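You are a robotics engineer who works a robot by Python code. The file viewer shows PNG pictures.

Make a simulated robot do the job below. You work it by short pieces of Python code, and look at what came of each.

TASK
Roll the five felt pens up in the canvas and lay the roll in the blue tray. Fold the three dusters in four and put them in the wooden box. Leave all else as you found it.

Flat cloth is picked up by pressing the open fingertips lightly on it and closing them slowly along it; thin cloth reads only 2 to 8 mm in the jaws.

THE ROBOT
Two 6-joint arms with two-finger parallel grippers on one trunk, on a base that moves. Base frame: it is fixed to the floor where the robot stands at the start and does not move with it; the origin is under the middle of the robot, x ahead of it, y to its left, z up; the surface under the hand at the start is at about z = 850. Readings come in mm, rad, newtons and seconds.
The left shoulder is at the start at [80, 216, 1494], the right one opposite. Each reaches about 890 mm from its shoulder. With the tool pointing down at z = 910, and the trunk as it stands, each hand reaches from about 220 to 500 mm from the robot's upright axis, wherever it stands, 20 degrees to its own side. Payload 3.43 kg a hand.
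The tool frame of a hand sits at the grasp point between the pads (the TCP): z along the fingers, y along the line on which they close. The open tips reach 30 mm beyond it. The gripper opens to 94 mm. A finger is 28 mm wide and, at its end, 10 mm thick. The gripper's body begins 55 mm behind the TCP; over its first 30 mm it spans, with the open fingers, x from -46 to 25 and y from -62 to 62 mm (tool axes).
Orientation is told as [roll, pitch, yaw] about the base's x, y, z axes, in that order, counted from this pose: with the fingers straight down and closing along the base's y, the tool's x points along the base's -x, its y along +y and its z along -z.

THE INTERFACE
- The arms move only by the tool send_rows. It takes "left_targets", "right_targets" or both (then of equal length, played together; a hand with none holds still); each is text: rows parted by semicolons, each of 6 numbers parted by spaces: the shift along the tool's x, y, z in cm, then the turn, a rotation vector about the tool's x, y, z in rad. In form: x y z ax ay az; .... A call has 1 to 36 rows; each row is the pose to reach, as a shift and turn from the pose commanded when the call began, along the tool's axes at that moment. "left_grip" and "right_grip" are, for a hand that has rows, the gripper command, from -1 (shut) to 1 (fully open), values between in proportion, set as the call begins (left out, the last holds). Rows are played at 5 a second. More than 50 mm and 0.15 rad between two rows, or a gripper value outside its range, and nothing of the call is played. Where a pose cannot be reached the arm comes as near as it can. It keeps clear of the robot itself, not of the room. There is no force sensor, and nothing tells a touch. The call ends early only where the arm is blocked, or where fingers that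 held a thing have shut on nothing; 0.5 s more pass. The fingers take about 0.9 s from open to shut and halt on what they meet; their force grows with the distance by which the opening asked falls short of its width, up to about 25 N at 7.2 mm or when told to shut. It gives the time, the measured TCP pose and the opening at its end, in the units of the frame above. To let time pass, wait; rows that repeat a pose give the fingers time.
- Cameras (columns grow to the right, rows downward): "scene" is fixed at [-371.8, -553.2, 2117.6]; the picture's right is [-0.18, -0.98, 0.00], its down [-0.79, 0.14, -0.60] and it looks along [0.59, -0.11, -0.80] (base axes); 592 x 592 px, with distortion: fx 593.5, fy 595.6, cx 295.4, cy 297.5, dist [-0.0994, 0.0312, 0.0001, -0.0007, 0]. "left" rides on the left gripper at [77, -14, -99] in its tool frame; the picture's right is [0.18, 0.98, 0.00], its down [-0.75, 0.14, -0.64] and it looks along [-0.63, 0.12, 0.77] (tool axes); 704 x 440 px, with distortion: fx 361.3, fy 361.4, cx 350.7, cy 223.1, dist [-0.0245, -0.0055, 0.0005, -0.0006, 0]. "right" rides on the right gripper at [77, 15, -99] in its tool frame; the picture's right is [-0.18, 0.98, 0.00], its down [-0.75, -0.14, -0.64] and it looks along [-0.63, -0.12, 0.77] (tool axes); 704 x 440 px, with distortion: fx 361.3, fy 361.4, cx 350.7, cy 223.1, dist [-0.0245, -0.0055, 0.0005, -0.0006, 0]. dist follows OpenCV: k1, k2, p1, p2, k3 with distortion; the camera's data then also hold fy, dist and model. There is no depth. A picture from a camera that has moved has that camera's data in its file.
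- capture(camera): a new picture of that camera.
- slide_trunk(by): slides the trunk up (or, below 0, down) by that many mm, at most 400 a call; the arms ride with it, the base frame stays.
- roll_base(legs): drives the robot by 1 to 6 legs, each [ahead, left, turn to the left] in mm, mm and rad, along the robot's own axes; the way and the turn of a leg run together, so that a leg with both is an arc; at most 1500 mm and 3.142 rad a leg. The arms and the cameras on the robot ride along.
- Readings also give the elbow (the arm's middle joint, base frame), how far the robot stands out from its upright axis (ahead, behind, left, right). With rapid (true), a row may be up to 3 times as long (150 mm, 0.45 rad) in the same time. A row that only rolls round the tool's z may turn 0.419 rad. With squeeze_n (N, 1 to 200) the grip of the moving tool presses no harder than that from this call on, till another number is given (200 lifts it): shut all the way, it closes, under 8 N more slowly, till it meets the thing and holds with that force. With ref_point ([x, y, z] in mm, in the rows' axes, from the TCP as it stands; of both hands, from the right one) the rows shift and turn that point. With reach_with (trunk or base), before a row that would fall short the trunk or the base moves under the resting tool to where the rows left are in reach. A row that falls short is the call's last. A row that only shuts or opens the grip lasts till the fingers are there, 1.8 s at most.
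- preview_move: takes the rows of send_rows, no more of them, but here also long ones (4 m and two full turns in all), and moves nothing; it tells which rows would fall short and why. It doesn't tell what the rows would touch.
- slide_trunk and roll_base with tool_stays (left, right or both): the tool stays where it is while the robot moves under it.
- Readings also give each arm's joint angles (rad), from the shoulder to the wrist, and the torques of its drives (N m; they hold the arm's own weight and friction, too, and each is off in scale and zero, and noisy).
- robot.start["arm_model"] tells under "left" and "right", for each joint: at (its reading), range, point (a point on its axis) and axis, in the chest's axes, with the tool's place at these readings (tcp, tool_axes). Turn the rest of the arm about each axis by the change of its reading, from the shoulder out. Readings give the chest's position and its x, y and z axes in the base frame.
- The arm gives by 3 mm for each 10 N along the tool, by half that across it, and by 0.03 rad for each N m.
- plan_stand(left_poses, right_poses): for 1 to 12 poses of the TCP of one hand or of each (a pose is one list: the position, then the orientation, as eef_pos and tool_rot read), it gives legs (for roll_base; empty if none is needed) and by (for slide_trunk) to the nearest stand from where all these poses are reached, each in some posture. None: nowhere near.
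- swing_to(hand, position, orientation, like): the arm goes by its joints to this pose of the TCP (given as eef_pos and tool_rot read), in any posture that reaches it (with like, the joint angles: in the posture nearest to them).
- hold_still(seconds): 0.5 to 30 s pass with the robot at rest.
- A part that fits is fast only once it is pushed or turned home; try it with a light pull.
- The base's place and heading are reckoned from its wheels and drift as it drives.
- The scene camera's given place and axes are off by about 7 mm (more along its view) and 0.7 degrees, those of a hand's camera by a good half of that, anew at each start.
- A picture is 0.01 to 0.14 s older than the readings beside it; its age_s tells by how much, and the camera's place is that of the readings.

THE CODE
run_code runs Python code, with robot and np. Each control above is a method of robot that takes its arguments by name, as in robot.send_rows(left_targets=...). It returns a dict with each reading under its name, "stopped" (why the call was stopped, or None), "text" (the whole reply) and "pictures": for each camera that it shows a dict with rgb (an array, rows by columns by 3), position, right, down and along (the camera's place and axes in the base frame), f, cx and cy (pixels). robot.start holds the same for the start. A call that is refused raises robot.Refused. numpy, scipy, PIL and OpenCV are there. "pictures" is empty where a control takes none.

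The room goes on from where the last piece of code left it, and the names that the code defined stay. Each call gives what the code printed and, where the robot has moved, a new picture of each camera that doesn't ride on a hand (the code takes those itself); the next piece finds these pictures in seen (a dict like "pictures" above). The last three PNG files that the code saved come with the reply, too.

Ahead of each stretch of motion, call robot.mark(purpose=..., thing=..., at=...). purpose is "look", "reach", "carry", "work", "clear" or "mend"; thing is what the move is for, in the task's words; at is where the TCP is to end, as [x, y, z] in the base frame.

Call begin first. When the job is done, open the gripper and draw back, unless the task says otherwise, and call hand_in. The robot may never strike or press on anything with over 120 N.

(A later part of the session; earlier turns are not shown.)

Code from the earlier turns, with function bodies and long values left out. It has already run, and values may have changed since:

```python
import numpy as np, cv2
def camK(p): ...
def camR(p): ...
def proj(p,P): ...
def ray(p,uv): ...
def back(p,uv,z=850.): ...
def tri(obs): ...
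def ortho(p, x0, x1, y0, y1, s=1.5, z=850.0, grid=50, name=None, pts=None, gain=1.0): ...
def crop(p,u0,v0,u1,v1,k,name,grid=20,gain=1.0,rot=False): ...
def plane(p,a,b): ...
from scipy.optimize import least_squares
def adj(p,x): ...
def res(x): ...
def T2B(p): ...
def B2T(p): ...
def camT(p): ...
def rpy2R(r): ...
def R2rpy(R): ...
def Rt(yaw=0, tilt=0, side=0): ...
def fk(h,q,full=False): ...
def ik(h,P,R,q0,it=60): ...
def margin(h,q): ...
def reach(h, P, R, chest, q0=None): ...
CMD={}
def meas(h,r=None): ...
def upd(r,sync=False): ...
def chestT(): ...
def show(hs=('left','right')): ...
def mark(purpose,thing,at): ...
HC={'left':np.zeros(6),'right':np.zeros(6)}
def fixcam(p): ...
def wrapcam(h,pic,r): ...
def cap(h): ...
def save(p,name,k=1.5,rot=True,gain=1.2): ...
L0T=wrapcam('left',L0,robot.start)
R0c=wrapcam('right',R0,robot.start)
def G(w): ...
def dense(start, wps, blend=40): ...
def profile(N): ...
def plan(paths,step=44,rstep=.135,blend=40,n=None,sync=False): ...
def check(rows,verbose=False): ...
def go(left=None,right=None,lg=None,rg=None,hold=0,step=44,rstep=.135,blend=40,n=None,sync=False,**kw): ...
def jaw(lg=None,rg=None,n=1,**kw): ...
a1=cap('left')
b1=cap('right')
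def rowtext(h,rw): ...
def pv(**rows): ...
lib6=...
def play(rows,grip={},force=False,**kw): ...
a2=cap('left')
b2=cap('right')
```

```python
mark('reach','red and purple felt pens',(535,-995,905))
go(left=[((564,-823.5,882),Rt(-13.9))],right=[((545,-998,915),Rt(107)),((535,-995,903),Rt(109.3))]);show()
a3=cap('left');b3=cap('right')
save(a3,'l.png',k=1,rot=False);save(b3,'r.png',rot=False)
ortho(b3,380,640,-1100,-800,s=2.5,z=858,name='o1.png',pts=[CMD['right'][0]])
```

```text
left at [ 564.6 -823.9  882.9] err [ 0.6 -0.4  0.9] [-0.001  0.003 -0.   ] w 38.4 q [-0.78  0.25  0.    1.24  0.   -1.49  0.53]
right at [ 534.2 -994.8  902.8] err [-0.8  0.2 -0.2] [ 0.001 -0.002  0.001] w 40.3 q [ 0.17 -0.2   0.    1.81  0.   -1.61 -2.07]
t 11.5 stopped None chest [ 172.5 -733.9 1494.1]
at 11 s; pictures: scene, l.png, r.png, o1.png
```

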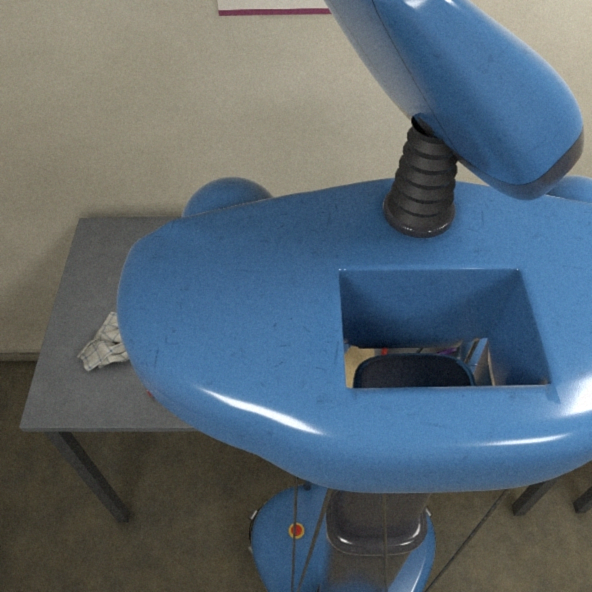

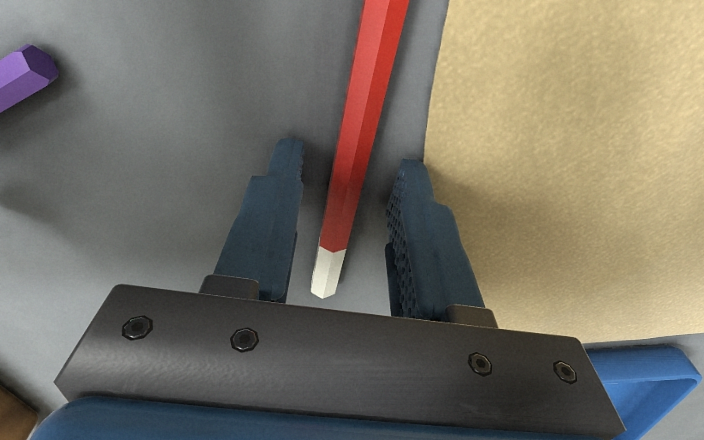

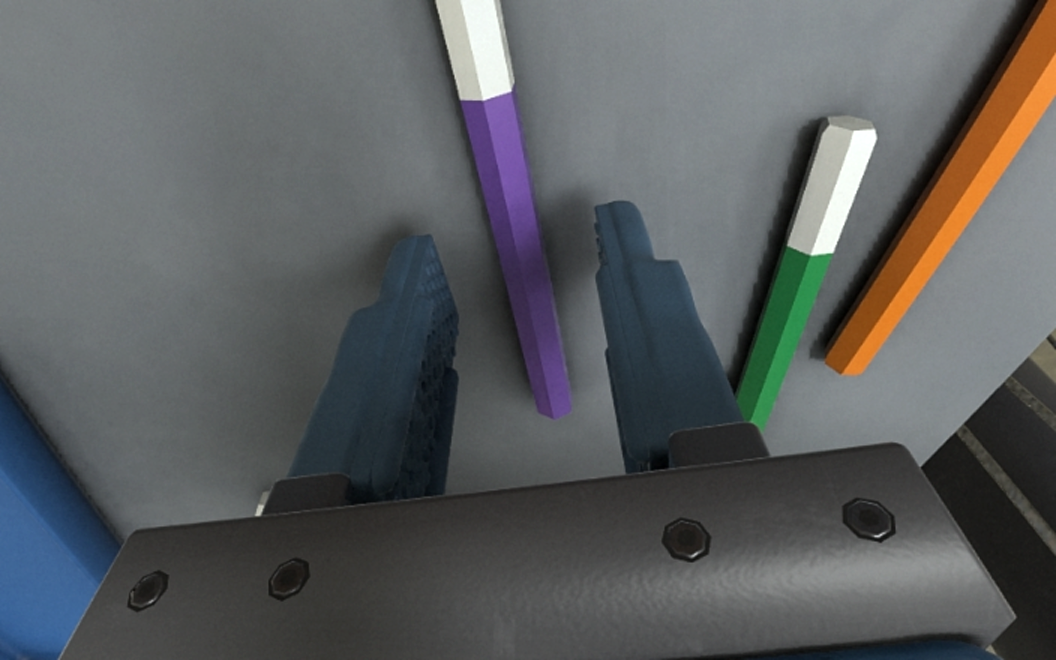

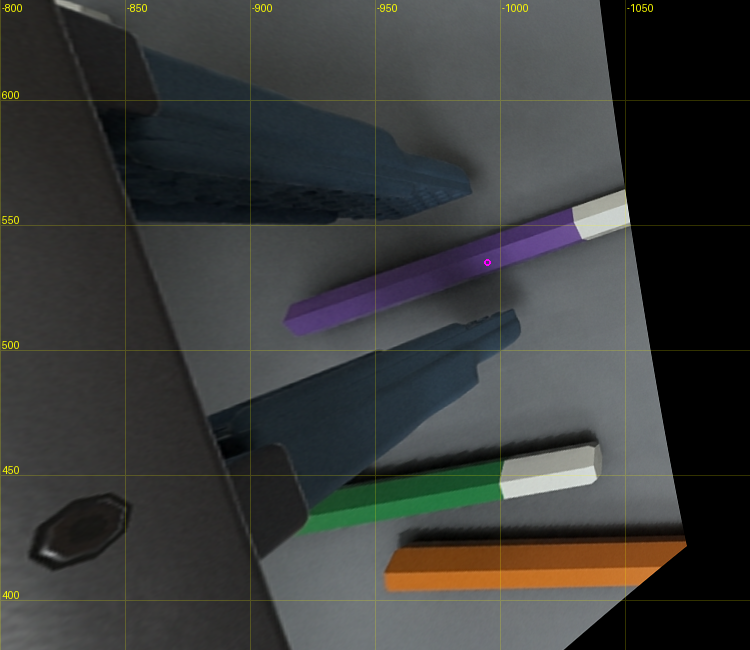

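```python
go(left=[CMD['left']],right=[((537,-994.5,882.5),Rt(108.5))],lg=0,n=2,squeeze_n=12)
jaw(rg=0,squeeze_n=12);show()
mark('carry','red felt pen',(606,-680,886))
go(left=[((568,-815,925),Rt(-22)),((606,-685,920),Rt(-88)),((606,-680,890),Rt(-90))],right=[((540,-990,930),Rt(104)),((565,-930,935),Rt(92))],blend=30);show()
a4=cap('left');b4=cap('right')
save(a4,'l.png',rot=False);save(b4,'r.png',rot=False)
```

```text
left at [ 564.1 -823.5  882.8] err [ 0.1 -0.   0.8] [-0.001  0.003 -0.   ] w 13.5 q [-0.78  0.25  0.    1.24  0.   -1.49  0.53]
right at [ 536.5 -994.5  883.1] err [-0.5 -0.   0.6] [0.002 0.001 0.005] w 13.7 q [ 0.16 -0.18  0.    1.74  0.   -1.55 -2.06]
t 16.1 stopped None chest [ 171.9 -733.7 1494.1]
left at [ 605.7 -679.8  890.1] err [-0.3  0.2  0.1] [ 0.     0.    -0.002] w 13.5 q [-0.43  0.1   0.    1.46  0.   -1.56 -1.14]
right at [ 564.8 -929.5  935.8] err [-0.2  0.5  0.8] [-0.     0.002  0.001] w 13.7 q [-0.06 -0.12  0.    1.84  0.   -1.72 -1.55]
t 19.0 stopped None chest [ 172.1 -733.5 1494.1]
at 19 s; pictures: scene, l.png, r.png
```

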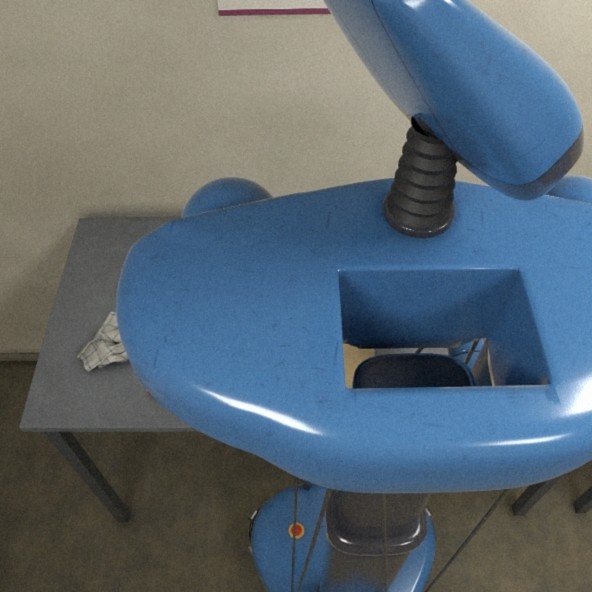

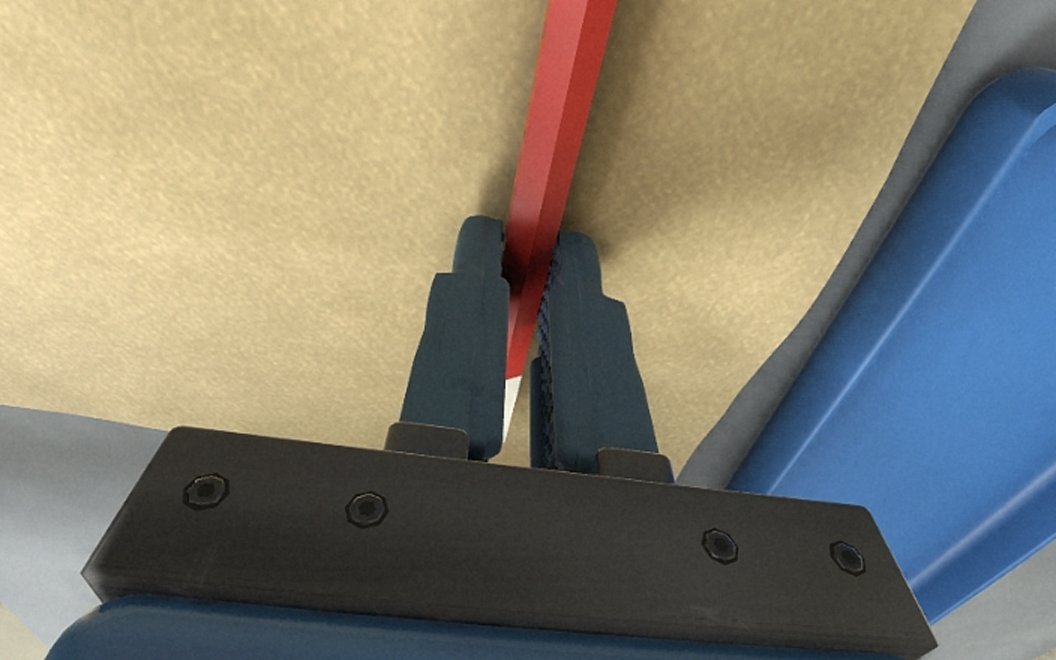

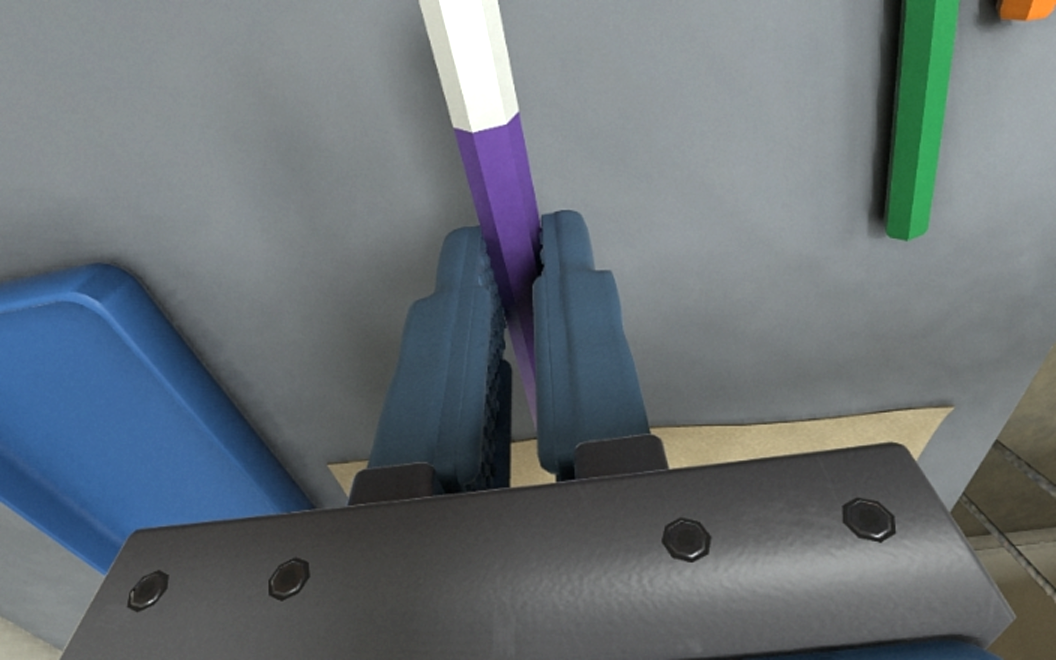

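```python
go(left=[((606,-680,884.5),None)])
mark('clear','red felt pen',(630,-510,1085))
jaw(lg=22)
go(left=[((606,-675,930),Rt(-90)),((630,-510,1085),Rt(-90,20))],right=[((568,-900,935),Rt(91)),((577,-760,930),Rt(90))],blend=30)
mark('carry','purple felt pen',(577,-680,885))
go(right=[((577,-684,922),Rt(90)),((577,-681,895),Rt(90))],left=[CMD['left']],lg=80,blend=25);show()
a5=cap('left');b5=cap('right')
save(a5,'l.png',rot=False);save(b5,'r.png',rot=False)
ortho(b5,500,720,-800,-540,s=3,z=859,name='o1.png',pts=[CMD['right'][0]])
```

```text
left at [ 631.4 -509.6 1083.9] err [ 1.4  0.4 -1.1] [-0.003  0.003 -0.001] w 80.0 q [ 0.02 -0.03  0.    2.19  0.01 -1.82 -1.59]
right at [ 574.9 -680.6  895.7] err [-2.1  0.4  0.7] [0.002 0.003 0.01 ] w 13.7 q [-0.69  0.18  0.    1.37  0.   -1.55 -0.89]
t 23.8 stopped None chest [ 172.2 -733.  1494.1]
at 24 s; pictures: scene, l.png, r.png, o1.png
```

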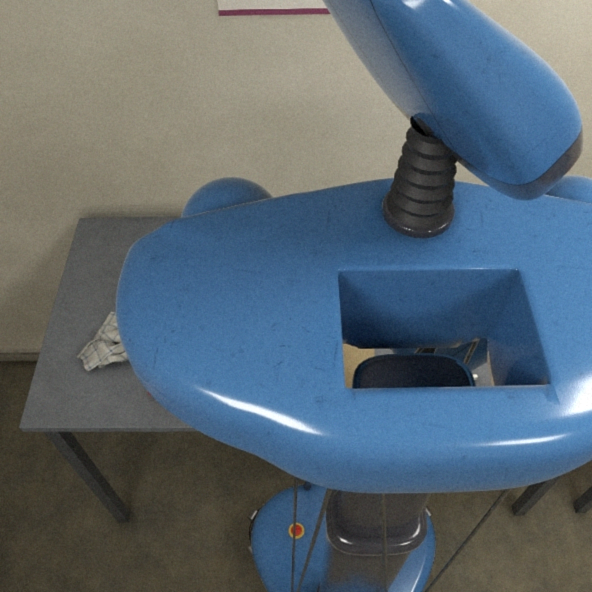

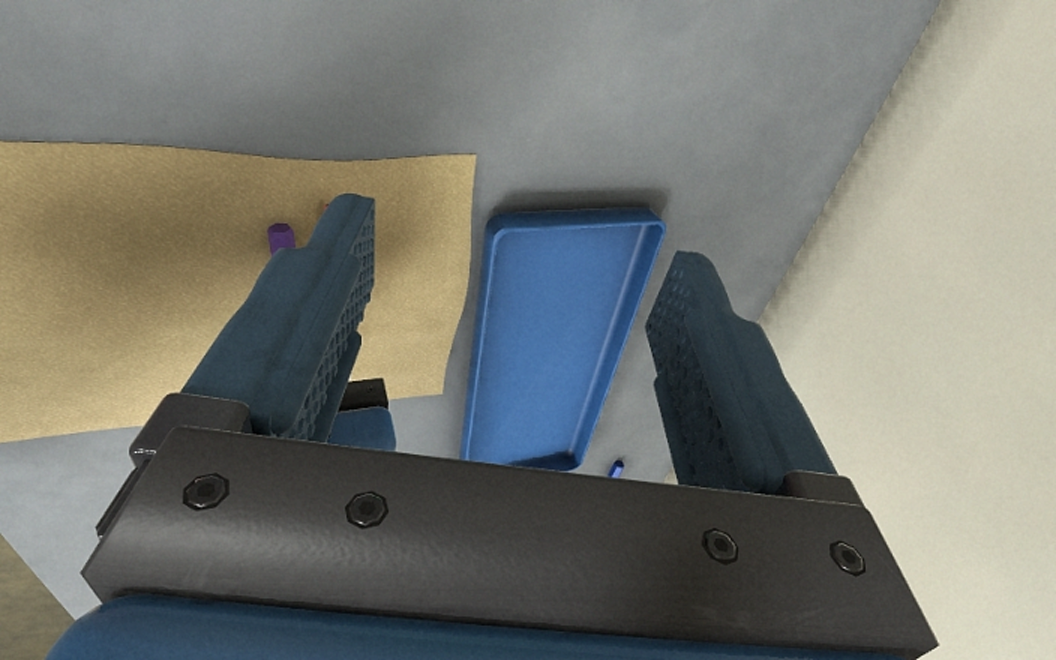

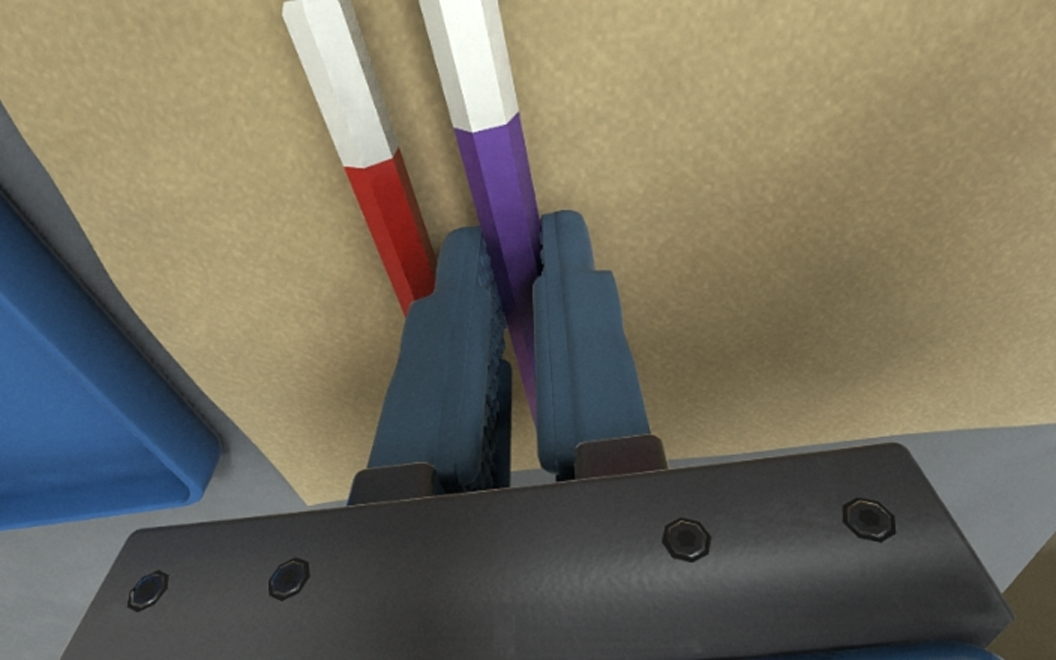

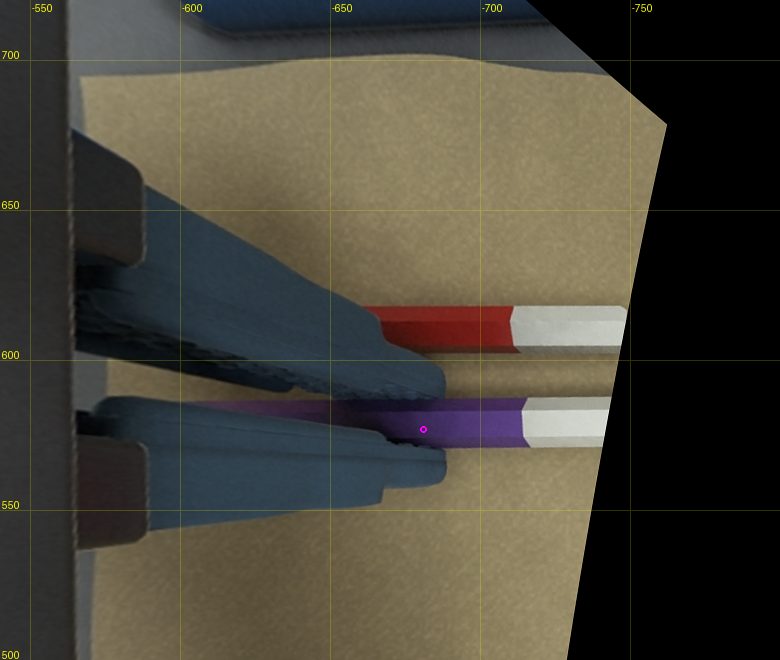

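```python
go(right=[((578.5,-678,885),None)])
mark('clear','purple felt pen',(578,-690,930))
jaw(rg=20);show(['right'])
fing={'right':[(R0c,94,{(-1,1):(220.7,167),(-1,-1):(246,220),(1,1):(469.3,124.7),(1,-1):(468.8,188)}),
               (b3,40.3,{(-1,1):(429.5/1.5-.17,235/1.5-.17),(-1,-1):(459/1.5-.17,320/1.5-.17),(1,1):(595.5/1.5-.17,206/1.5-.17)})],
      'left':[(L0T,94,{(-1,1):(230.5,128.5),(-1,-1):(231.7,187),(1,1):(467,169.3),(1,-1):(444.3,219)}),
              (a2,38.4,{(-1,1):(455/1.5-.17,211/1.5-.17),(1,1):(604/1.5-.17,238.5/1.5-.17),(1,-1):(579/1.5-.17,320/1.5-.17)})]}
def fres(x,zt=None):
    out=[]
    for i,h in enumerate(('left','right')):
        HC[h]=x[6*i:6*i+6]
        for p,w,d in fing[h]:
            q=fixcam(p)
            for (sy,sx),uv in d.items():
                out+=list((proj(q,p['toolP']+p['toolR']@np.array([sx*x[12],sy*(w/2+x[14]),x[13]]))-uv)/1.0)
        out+=list(HC[h][:3]/.005)+list(HC[h][3:]/3)
    return np.r_[out,(x[12]-14)/1,(x[13]-30)/1,x[14]/.7]
f=least_squares(fres,np.r_[np.zeros(12),14,30,0]);print(f.x.round(4),f.fun.round(1));fres(f.x)
for g,nm in(((443,-960),'green'),((414,-1000),'orange')):
    for sd in (0,-15): print(nm,sd,pv(right=[((560,-800,940),Rt(90)),(g+(930,),Rt(95,0,sd)),(g+(883,),Rt(95,0,sd))]))
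```

```text
right at [ 577.  -677.4  886.1] err [-1.5  0.6  1.1] [0.002 0.003 0.002] w 19.6 q [-0.69  0.2   0.    1.31  0.   -1.52 -0.88]
t 25.1 stopped None chest [ 172.2 -733.4 1494.1]
[ 2.00000e-03  1.10000e-03 -3.20000e-03  4.63080e+00  1.02600e-01
 -4.21300e-01  8.00000e-04  2.10000e-03 -1.10000e-03  1.57100e-01
  1.86810e+00  4.84550e+00  1.39625e+01  2.95084e+01  1.03300e+00] [-0.2  0.4  0.   1.2  0.2  0.1 -0.4  1.5 -0.  -0.1  0.4 -1.1 -0.  -2.
  0.4  0.2 -0.6  1.5  0.  -0.1 -0.6 -0.9  0.   0.   0.3 -0.8 -0.6 -1.1
  0.8  0.8  0.1  0.2 -0.   1.7  0.2  0.4 -0.2  0.1  0.6  1.6 -0.  -0.5
  1.5]
green 0 every row is in reach
green -15 every row is in reach
orange 0 right hand would fall short: row 2 (row 2: the arm would meet the robot's body; short by 3.0 mm and 0.0 rad; another posture of the arm reaches the last pose; with reach_with the robot looks for a place from which the rows are in reach)
orange -15 every row is in reach
at 25 s; pictures: scene
```

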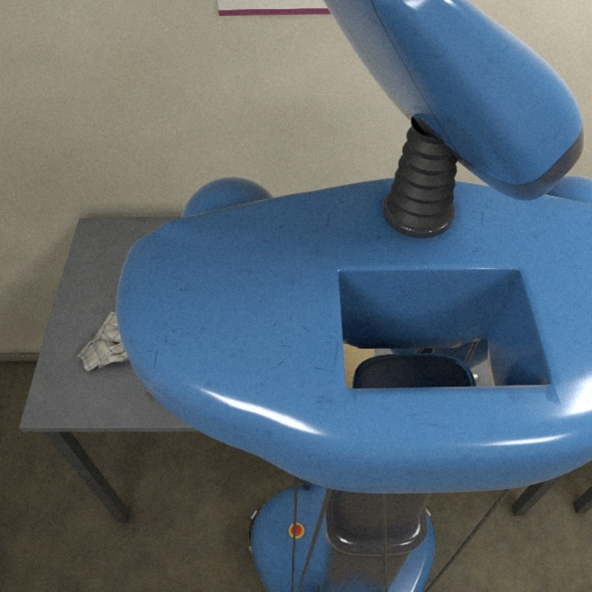

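```python
mark('reach','green felt pen',(438,-942,905))
go(right=[((578,-682,930),Rt(90)),((445,-930,930),Rt(98)),((438,-942,905),Rt(99))],blend=30)
b6=cap('right');show(['right'])
ortho(b6,370,520,-1060,-800,s=3.5,z=858,name='o1.png',pts=[CMD['right'][0]])
a6=cap('left');ortho(a6,340,900,-1000,-500,s=1.5,z=858,name='o0.png')
```

```text
right at [ 437.8 -941.8  906. ] err [-0.2  0.2  1. ] [ 0.003 -0.002  0.003] w 19.6 q [-0.03 -0.47  0.    2.02  0.   -1.55 -1.7 ]
t 28.0 stopped None chest [ 172.1 -733.6 1494.1]
at 28 s; pictures: scene, o1.png, o0.png
```

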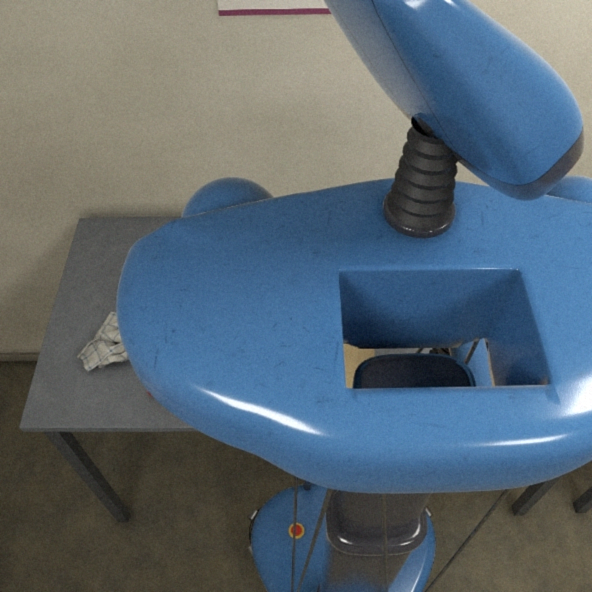

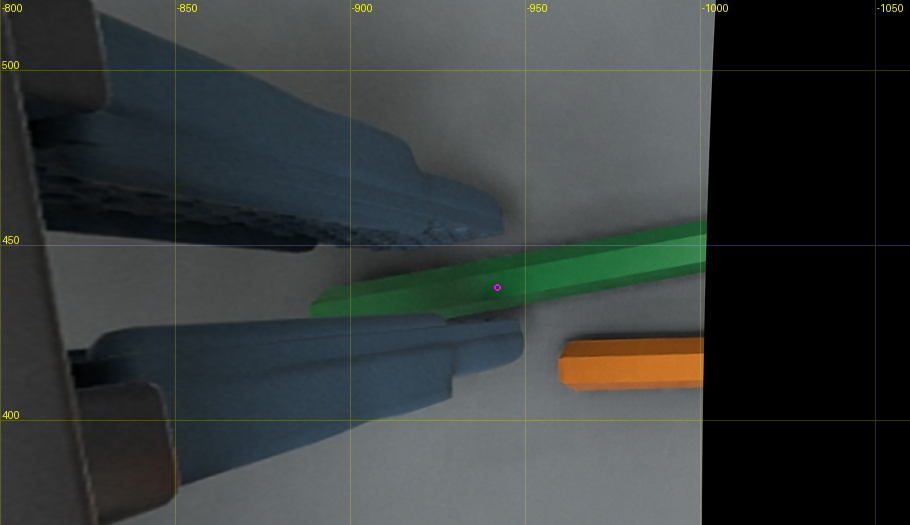

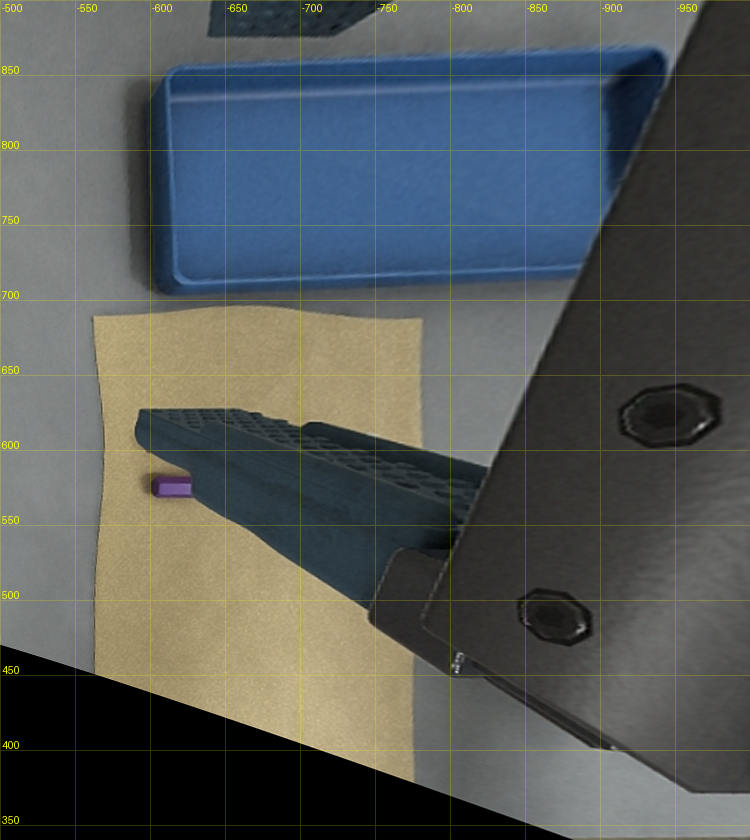

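```python
go(right=[((440,-941,882),Rt(100))],rg=27,n=3)
jaw(rg=0,squeeze_n=12);show(['right'])
mark('carry','green felt pen',(592,-656,897))
go(right=[((443,-935,930),Rt(99)),((592,-662,932),Rt(90)),((592.5,-656,905),Rt(90))],blend=30);show(['right'])
b7=cap('right')
save(b7,'r.png',rot=False)
ortho(b7,540,650,-780,-580,s=4,z=859,name='o1.png',pts=[meas('right')[0]])
```

```text
right at [ 439.5 -939.9  882.6] err [-0.5  1.1  0.6] [0.003 0.001 0.005] w 13.5 q [-0.04 -0.46  0.    1.94  0.   -1.48 -1.71]
t 30.4 stopped None chest [ 171.9 -733.6 1494.1]
right at [ 590.6 -655.   906. ] err [-1.9  1.   1. ] [0.003 0.002 0.002] w 13.5 q [-0.71  0.27  0.    1.28  0.   -1.55 -0.86]
t 32.9 stopped None chest [ 172.  -734.  1494.1]
at 33 s; pictures: scene, r.png, o1.png
```

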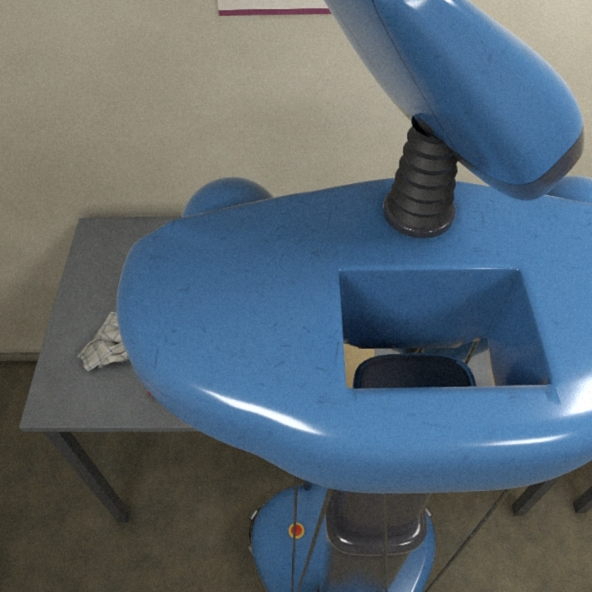

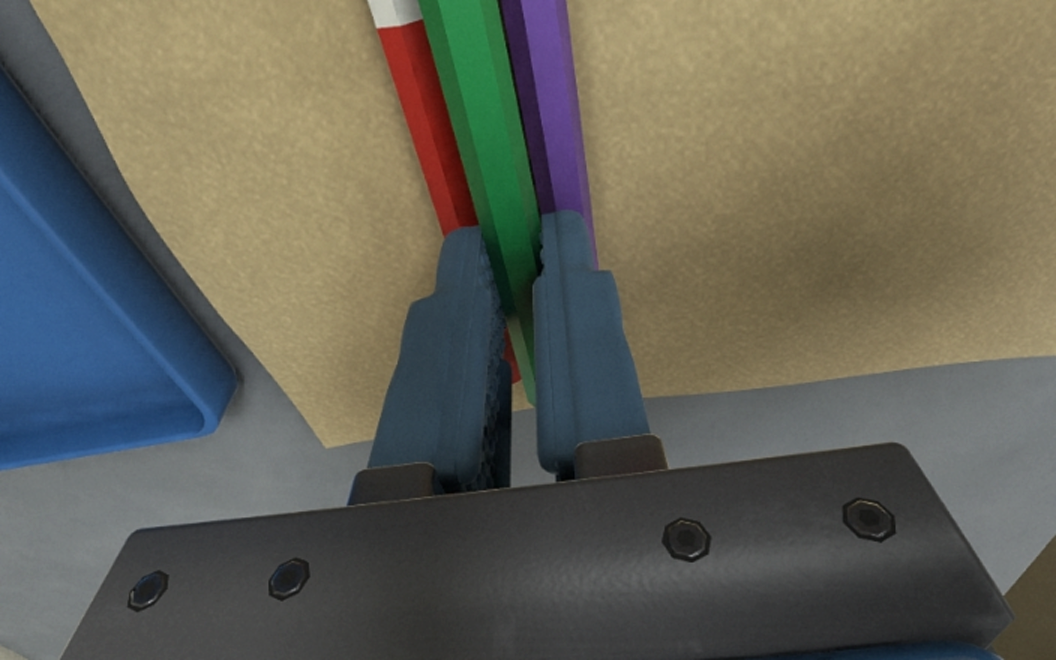

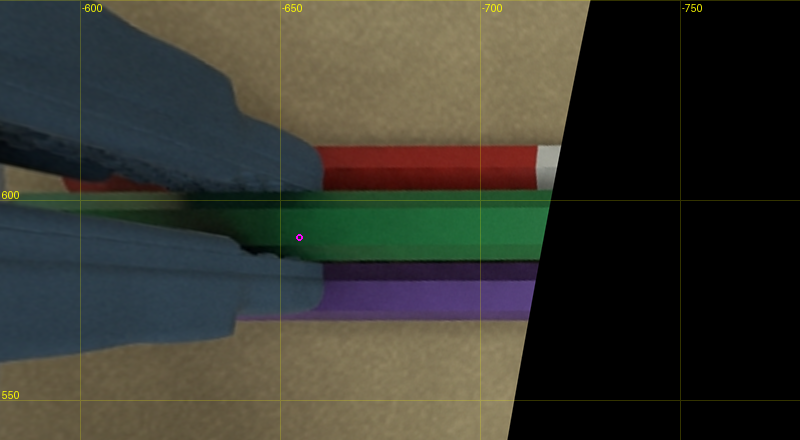

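```python
go(right=[((593.3,-656,896),None)])
mark('clear','green felt pen',(593,-670,935))
jaw(rg=28)
b8=cap('right')
ortho(b8,540,650,-780,-580,s=4,z=859,name='o0.png',pts=[meas('right')[0]])
mark('reach','orange felt pen',(416,-1008,906))
go(right=[((593,-662,935),Rt(90)),((425,-995,932),Rt(91,0,-14)),((416.5,-1008,906),Rt(91,0,-15))],blend=30);show(['right'])
b9=cap('right')
ortho(b9,370,470,-1120,-900,s=3.5,z=858,name='o1.png',pts=[meas('right')[0]])
```

```text
right at [  416.1 -1007.3   906.8] err [-0.4  0.7  0.8] [0.004 0.004 0.002] w 28.5 q [ 0.04 -0.53  0.    2.04 -0.26 -1.5  -1.61]
t 37.3 stopped None chest [ 172.2 -733.7 1494.1]
at 37 s; pictures: scene, o0.png, o1.png
```

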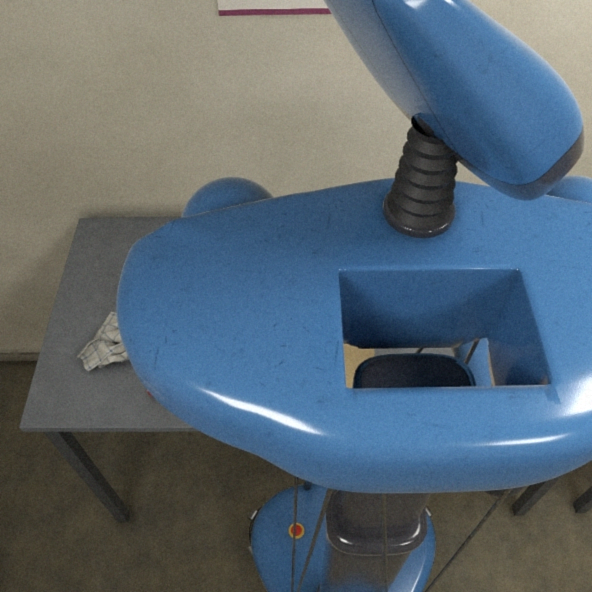

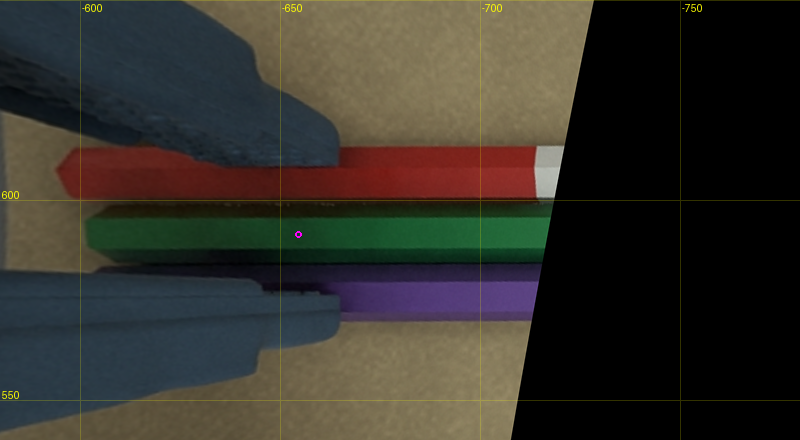

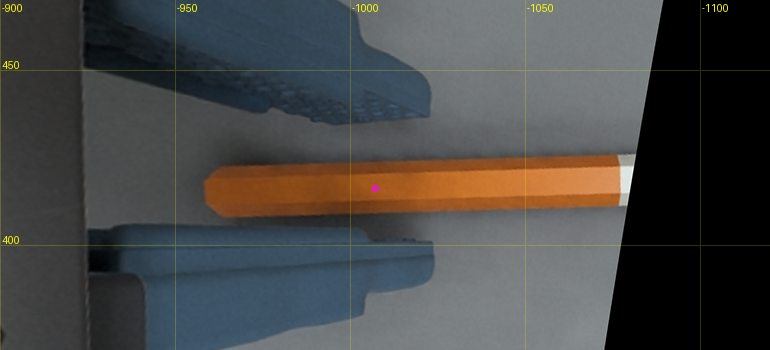

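```python
go(right=[((417,-1010,884),Rt(91.5,0,-15))],n=2)
jaw(rg=0,squeeze_n=12);show(['right'])
mark('carry','orange felt pen',(600,-651,900))
go(right=[((420,-1000,932),Rt(91.5,0,-15)),((600,-658,938),Rt(90,0,-15)),((601,-651.5,905),Rt(90,0,-15))],blend=30);show(['right'])
b10=cap('right')
ortho(b10,540,650,-780,-580,s=4,z=865,name='o1.png',pts=[meas('right')[0]])
```

```text
right at [  416.4 -1009.    885. ] err [-0.6  1.   1. ] [0.004 0.002 0.002] w 13.7 q [ 0.05 -0.52  0.    1.96 -0.26 -1.44 -1.61]
t 39.9 stopped None chest [ 172.1 -733.6 1494.1]
right at [ 598.8 -650.2  906.1] err [-2.2  1.3  1.1] [0.004 0.    0.01 ] w 13.7 q [-0.79  0.42  0.    1.03 -0.18 -1.64 -0.78]
t 42.8 stopped None chest [ 172.  -733.9 1494.1]
at 43 s; pictures: scene, o1.png
```

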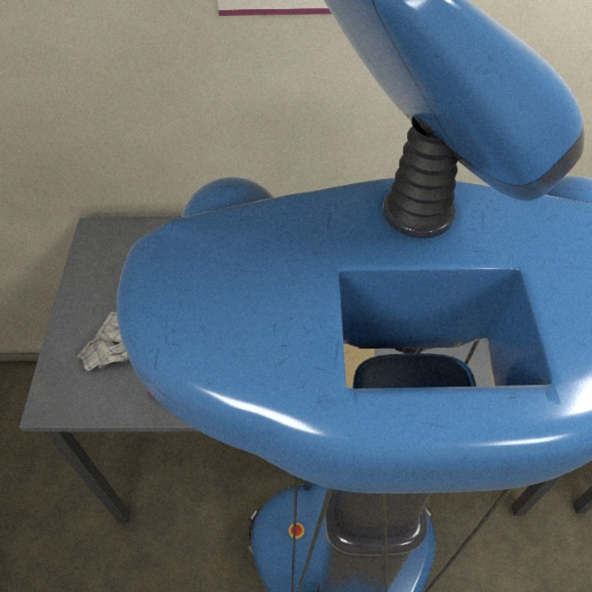

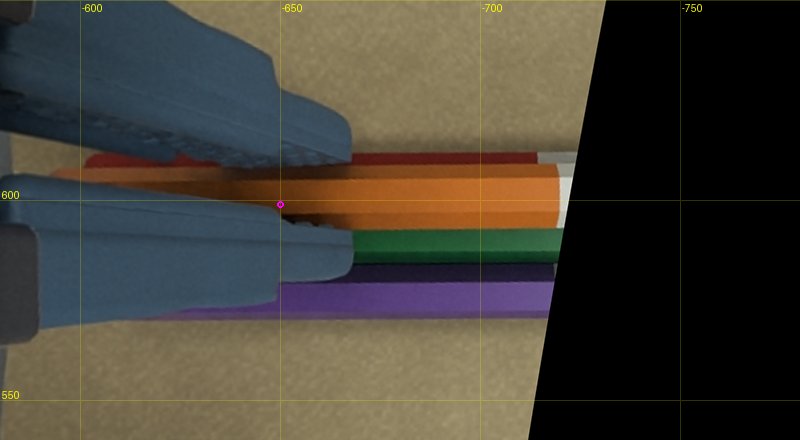

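```python
go(right=[((601.3,-651.5,898.5),None)])
mark('clear','orange felt pen',(601,-660,945))
jaw(rg=22)
b11=cap('right')
ortho(b11,540,650,-780,-580,s=4,z=865,name='o0.png',pts=[meas('right')[0]])
mark('reach','blue felt pen',(930,-1030,905))
go(right=[((601,-655,945),Rt(90,0,-14)),((880,-1025,1085),Rt(90,10))],blend=35,rg=None);show()
b12=cap('right')
ortho(b12,700,1060,-1150,-600,s=2,z=857,name='o1.png',pts=[meas('right')[0]])
```

```text
left at [ 631.1 -509.5 1084.2] err [ 1.1  0.5 -0.8] [-0.003  0.003 -0.001] w 80.0 q [ 0.03 -0.03  0.    2.19  0.01 -1.82 -1.6 ]
right at [  879.8 -1023.1  1085.1] err [-0.2  1.9  0.1] [0.002 0.004 0.003] w 21.7 q [ 0.13  0.77  0.    1.01  0.02 -1.61 -1.7 ]
t 47.4 stopped None chest [ 172.4 -733.9 1494.1]
at 47 s; pictures: scene, o0.png, o1.png
```

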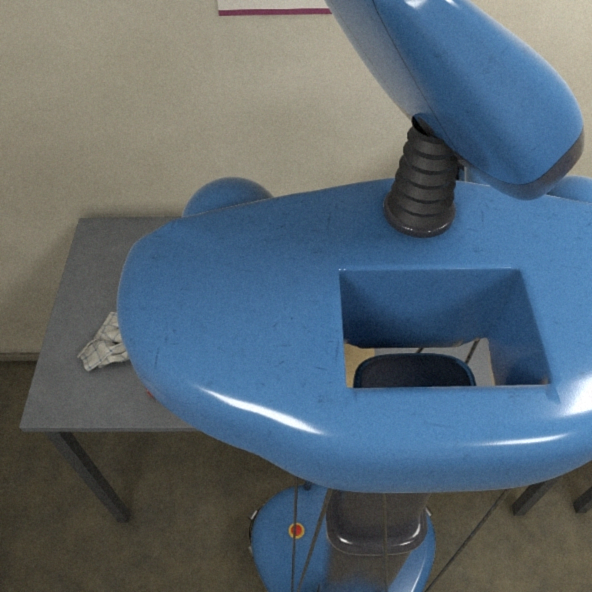

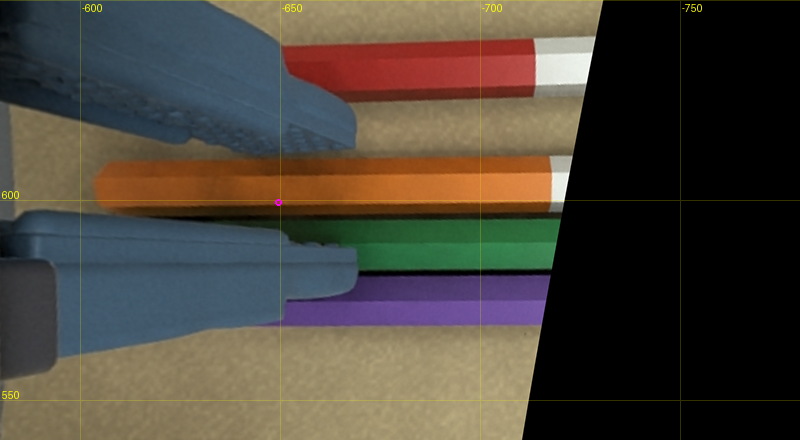

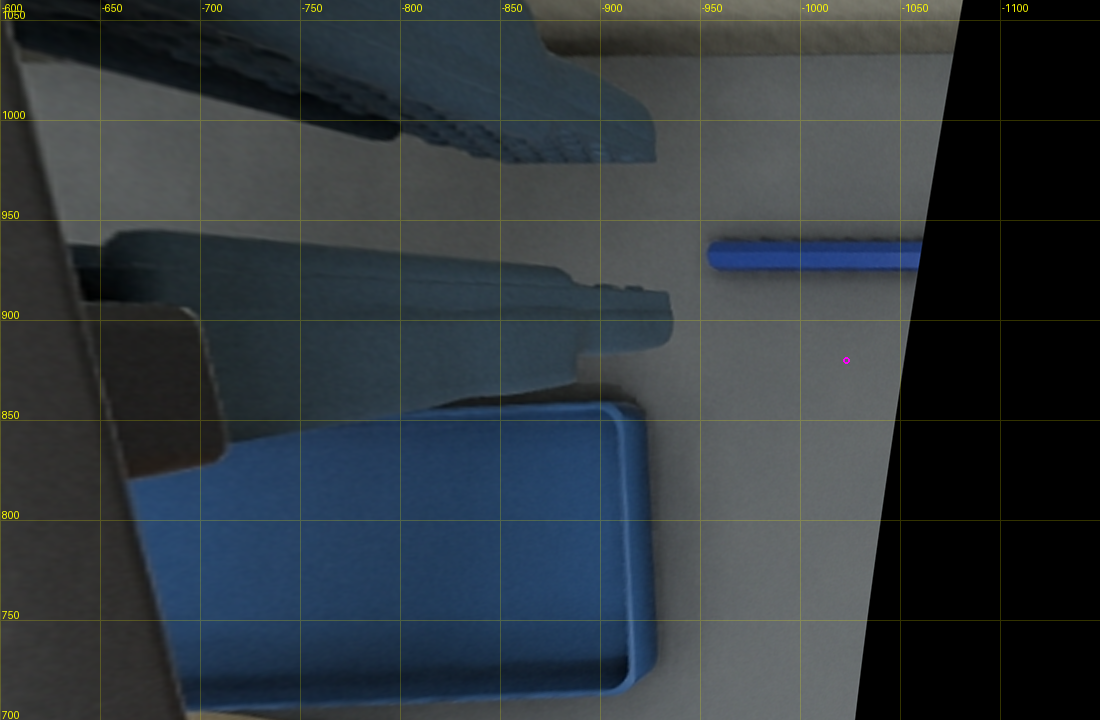

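```python
go(left=[((640,-515,1125),Rt(-90,24))],right=[((922,-1022,1095),Rt(90,13))],rg=27,lg=45)
upd(robot.slide_trunk(by=-190),True);show()
b13=cap('right')
ortho(b13,880,990,-1120,-900,s=3.5,z=857,name='o1.png',pts=[meas('right')[0]])
print(pv(right=[((926.4,-1022,884),Rt(90,13))]))
```

```text
left at [ 641.4 -514.3  935.3] err [0. 0. 0.] [0. 0. 0.] w 45.0 q [ 0.01  0.02  0.    2.26  0.01 -1.87 -1.58]
right at [  922.  -1019.1   906.5] err [0. 0. 0.] [0. 0. 0.] w 26.6 q [ 0.12  0.91  0.    0.77  0.03 -1.45 -1.69]
t 52.3 stopped None chest [ 171.8 -733.7 1304.5]
every row is in reach
at 52 s; pictures: scene, o1.png
```

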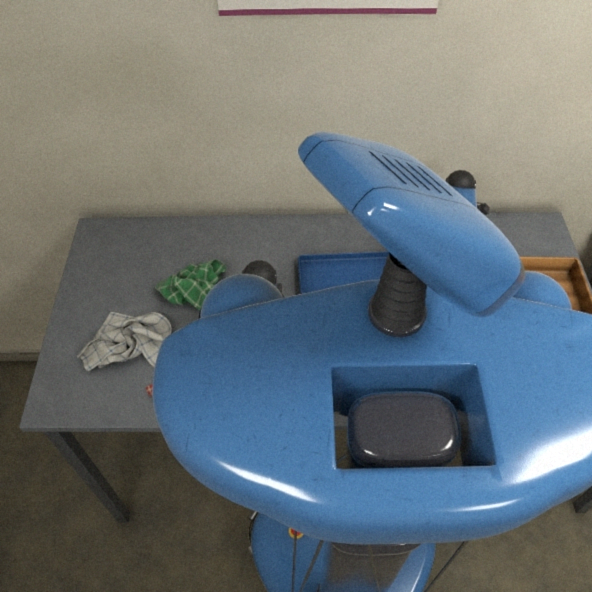

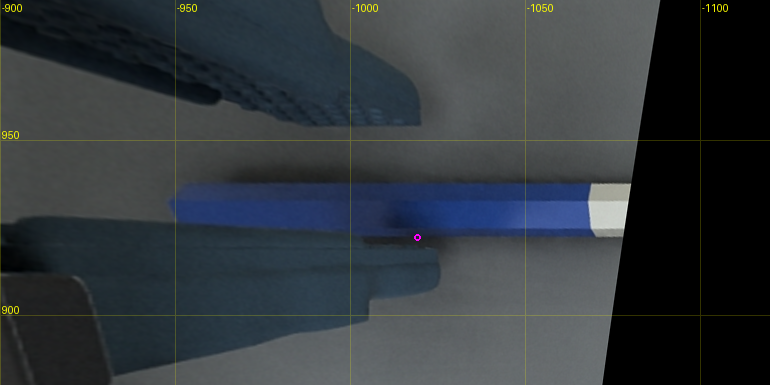

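```python
go(right=[((923.8,-1022,884.5),None)],n=2);show(['right'])
jaw(rg=0,squeeze_n=12);show(['right'])
mark('carry','blue felt pen',(616,-672,897))
upd(robot.slide_trunk(by=190),True)
go(right=[((640,-700,960),Rt(90,13)),((612,-673,915),Rt(90,13))],blend=50);show()
b14=cap('right')
save(b14,'r.png',rot=False)
ortho(b14,540,720,-800,-560,s=3.5,z=858,name='o1.png',pts=[meas('right')[0]])
```

```text
right at [  923.3 -1022.    885.2] err [-0.5  0.   0.7] [ 0.    -0.002 -0.002] w 26.2 q [ 0.12  0.92  0.    0.67  0.03 -1.37 -1.69]
t 53.0 stopped None chest [ 171.3 -733.4 1304.5]
right at [  923.5 -1021.9   883.9] err [-0.3  0.1 -0.6] [-0.     0.002 -0.002] w 13.5 q [ 0.12  0.92  0.    0.66  0.03 -1.37 -1.69]
t 54.6 stopped None chest [ 171.9 -733.7 1304.4]
left at [ 641.8 -514.4 1124.5] err [0.  0.  0.7] [ 0.     0.002 -0.   ] w 45.0 q [ 0.01  0.02  0.    2.26  0.01 -1.88 -1.58]
right at [ 610.5 -673.5  914.9] err [-1.5 -0.5 -0.1] [-0.002 -0.007  0.   ] w 13.5 q [-0.72  0.17  0.    1.44 -0.16 -1.43 -0.84]
t 60.6 stopped None chest [ 172.1 -733.6 1493.4]
at 61 s; pictures: scene, r.png, o1.png
```

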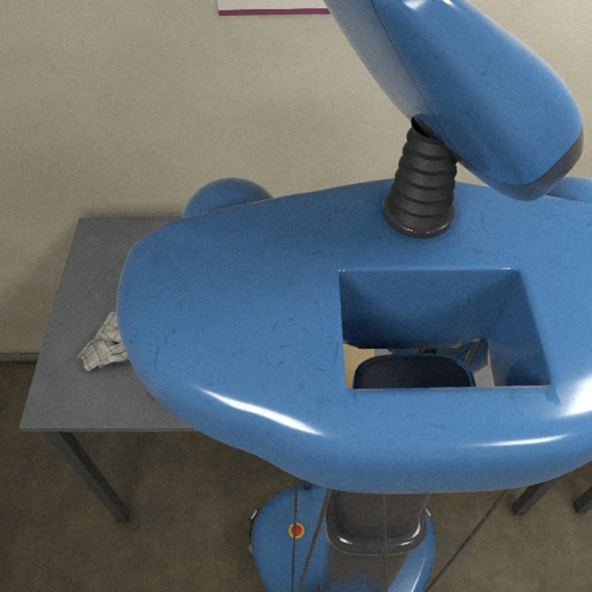

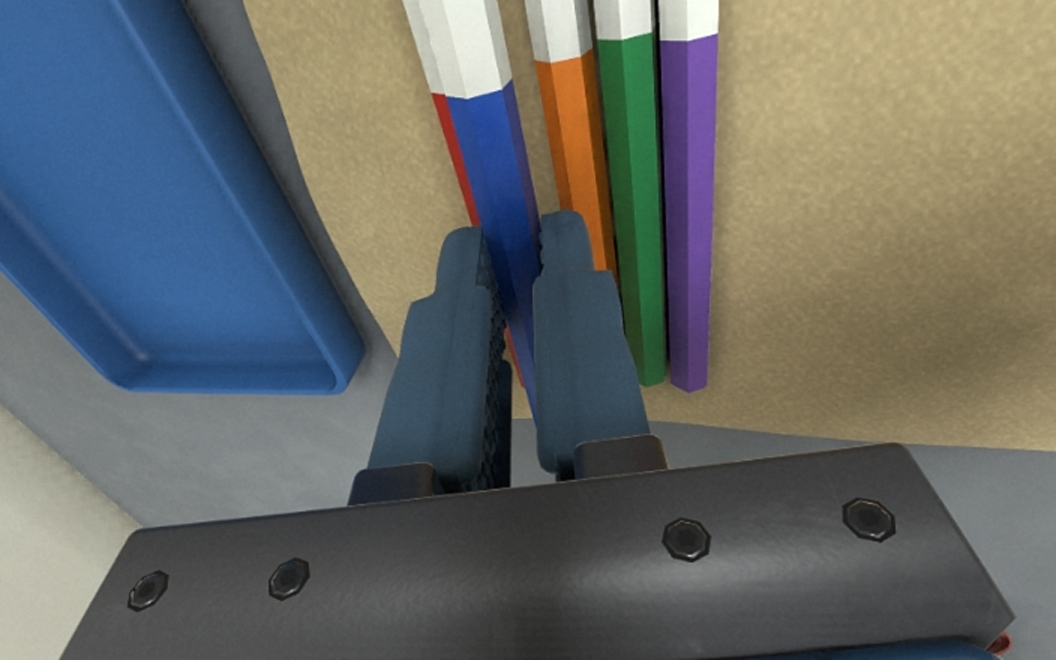

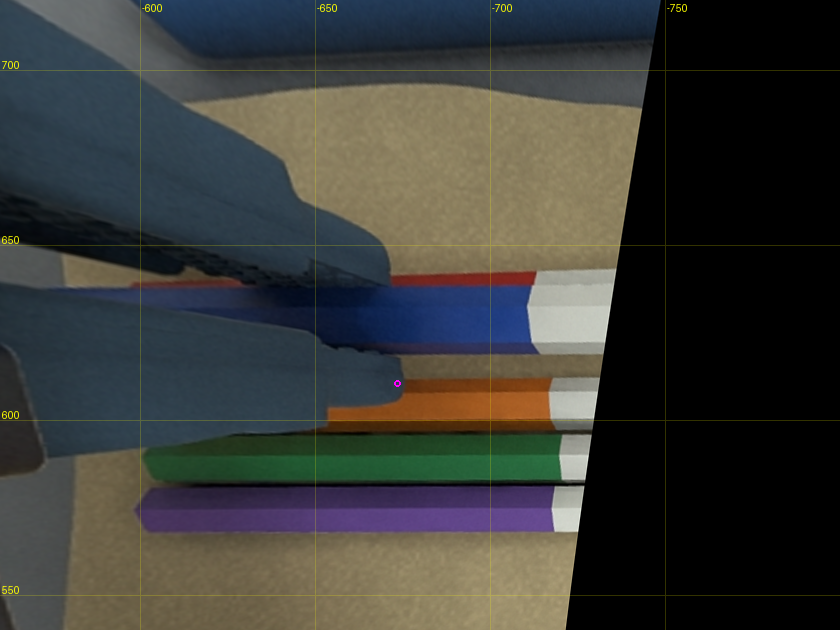

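```python
go(right=[((615,-673,899.5),None)])
mark('clear','blue felt pen',(640,-720,935))
jaw(rg=24)
mark('reach','canvas',(672,-745,925))
go(right=[((615,-680,935),Rt(90,10)),((672,-745,925),Rt(90))],left=[((672,-590,985),Rt(-90,4)),((673,-607,925),Rt(-90))],lg=36,rg=36,blend=30);show()
a15=cap('left');b15=cap('right')
save(a15,'l.png',rot=False)
ortho(b15,530,780,-800,-540,s=3.5,z=851,name='o1.png',pts=[meas('right')[0],meas('left')[0]])
ortho(a15,530,780,-800,-540,s=3.5,z=851,name='o0.png',pts=[meas('right')[0],meas('left')[0]])
```

```text
left at [ 673.4 -607.9  925.3] err [ 0.4 -0.9  0.3] [0.002 0.    0.002] w 35.9 q [-0.22  0.21  0.    1.42 -0.   -1.64 -1.36]
right at [ 670.8 -746.3  924.9] err [-1.2 -1.3 -0.1] [ 0.005 -0.005  0.002] w 36.5 q [-0.45  0.3   0.    1.29  0.   -1.59 -1.12]
t 63.8 stopped None chest [ 172.2 -733.6 1493.4]
at 64 s; pictures: scene, l.png, o1.png, o0.png
```

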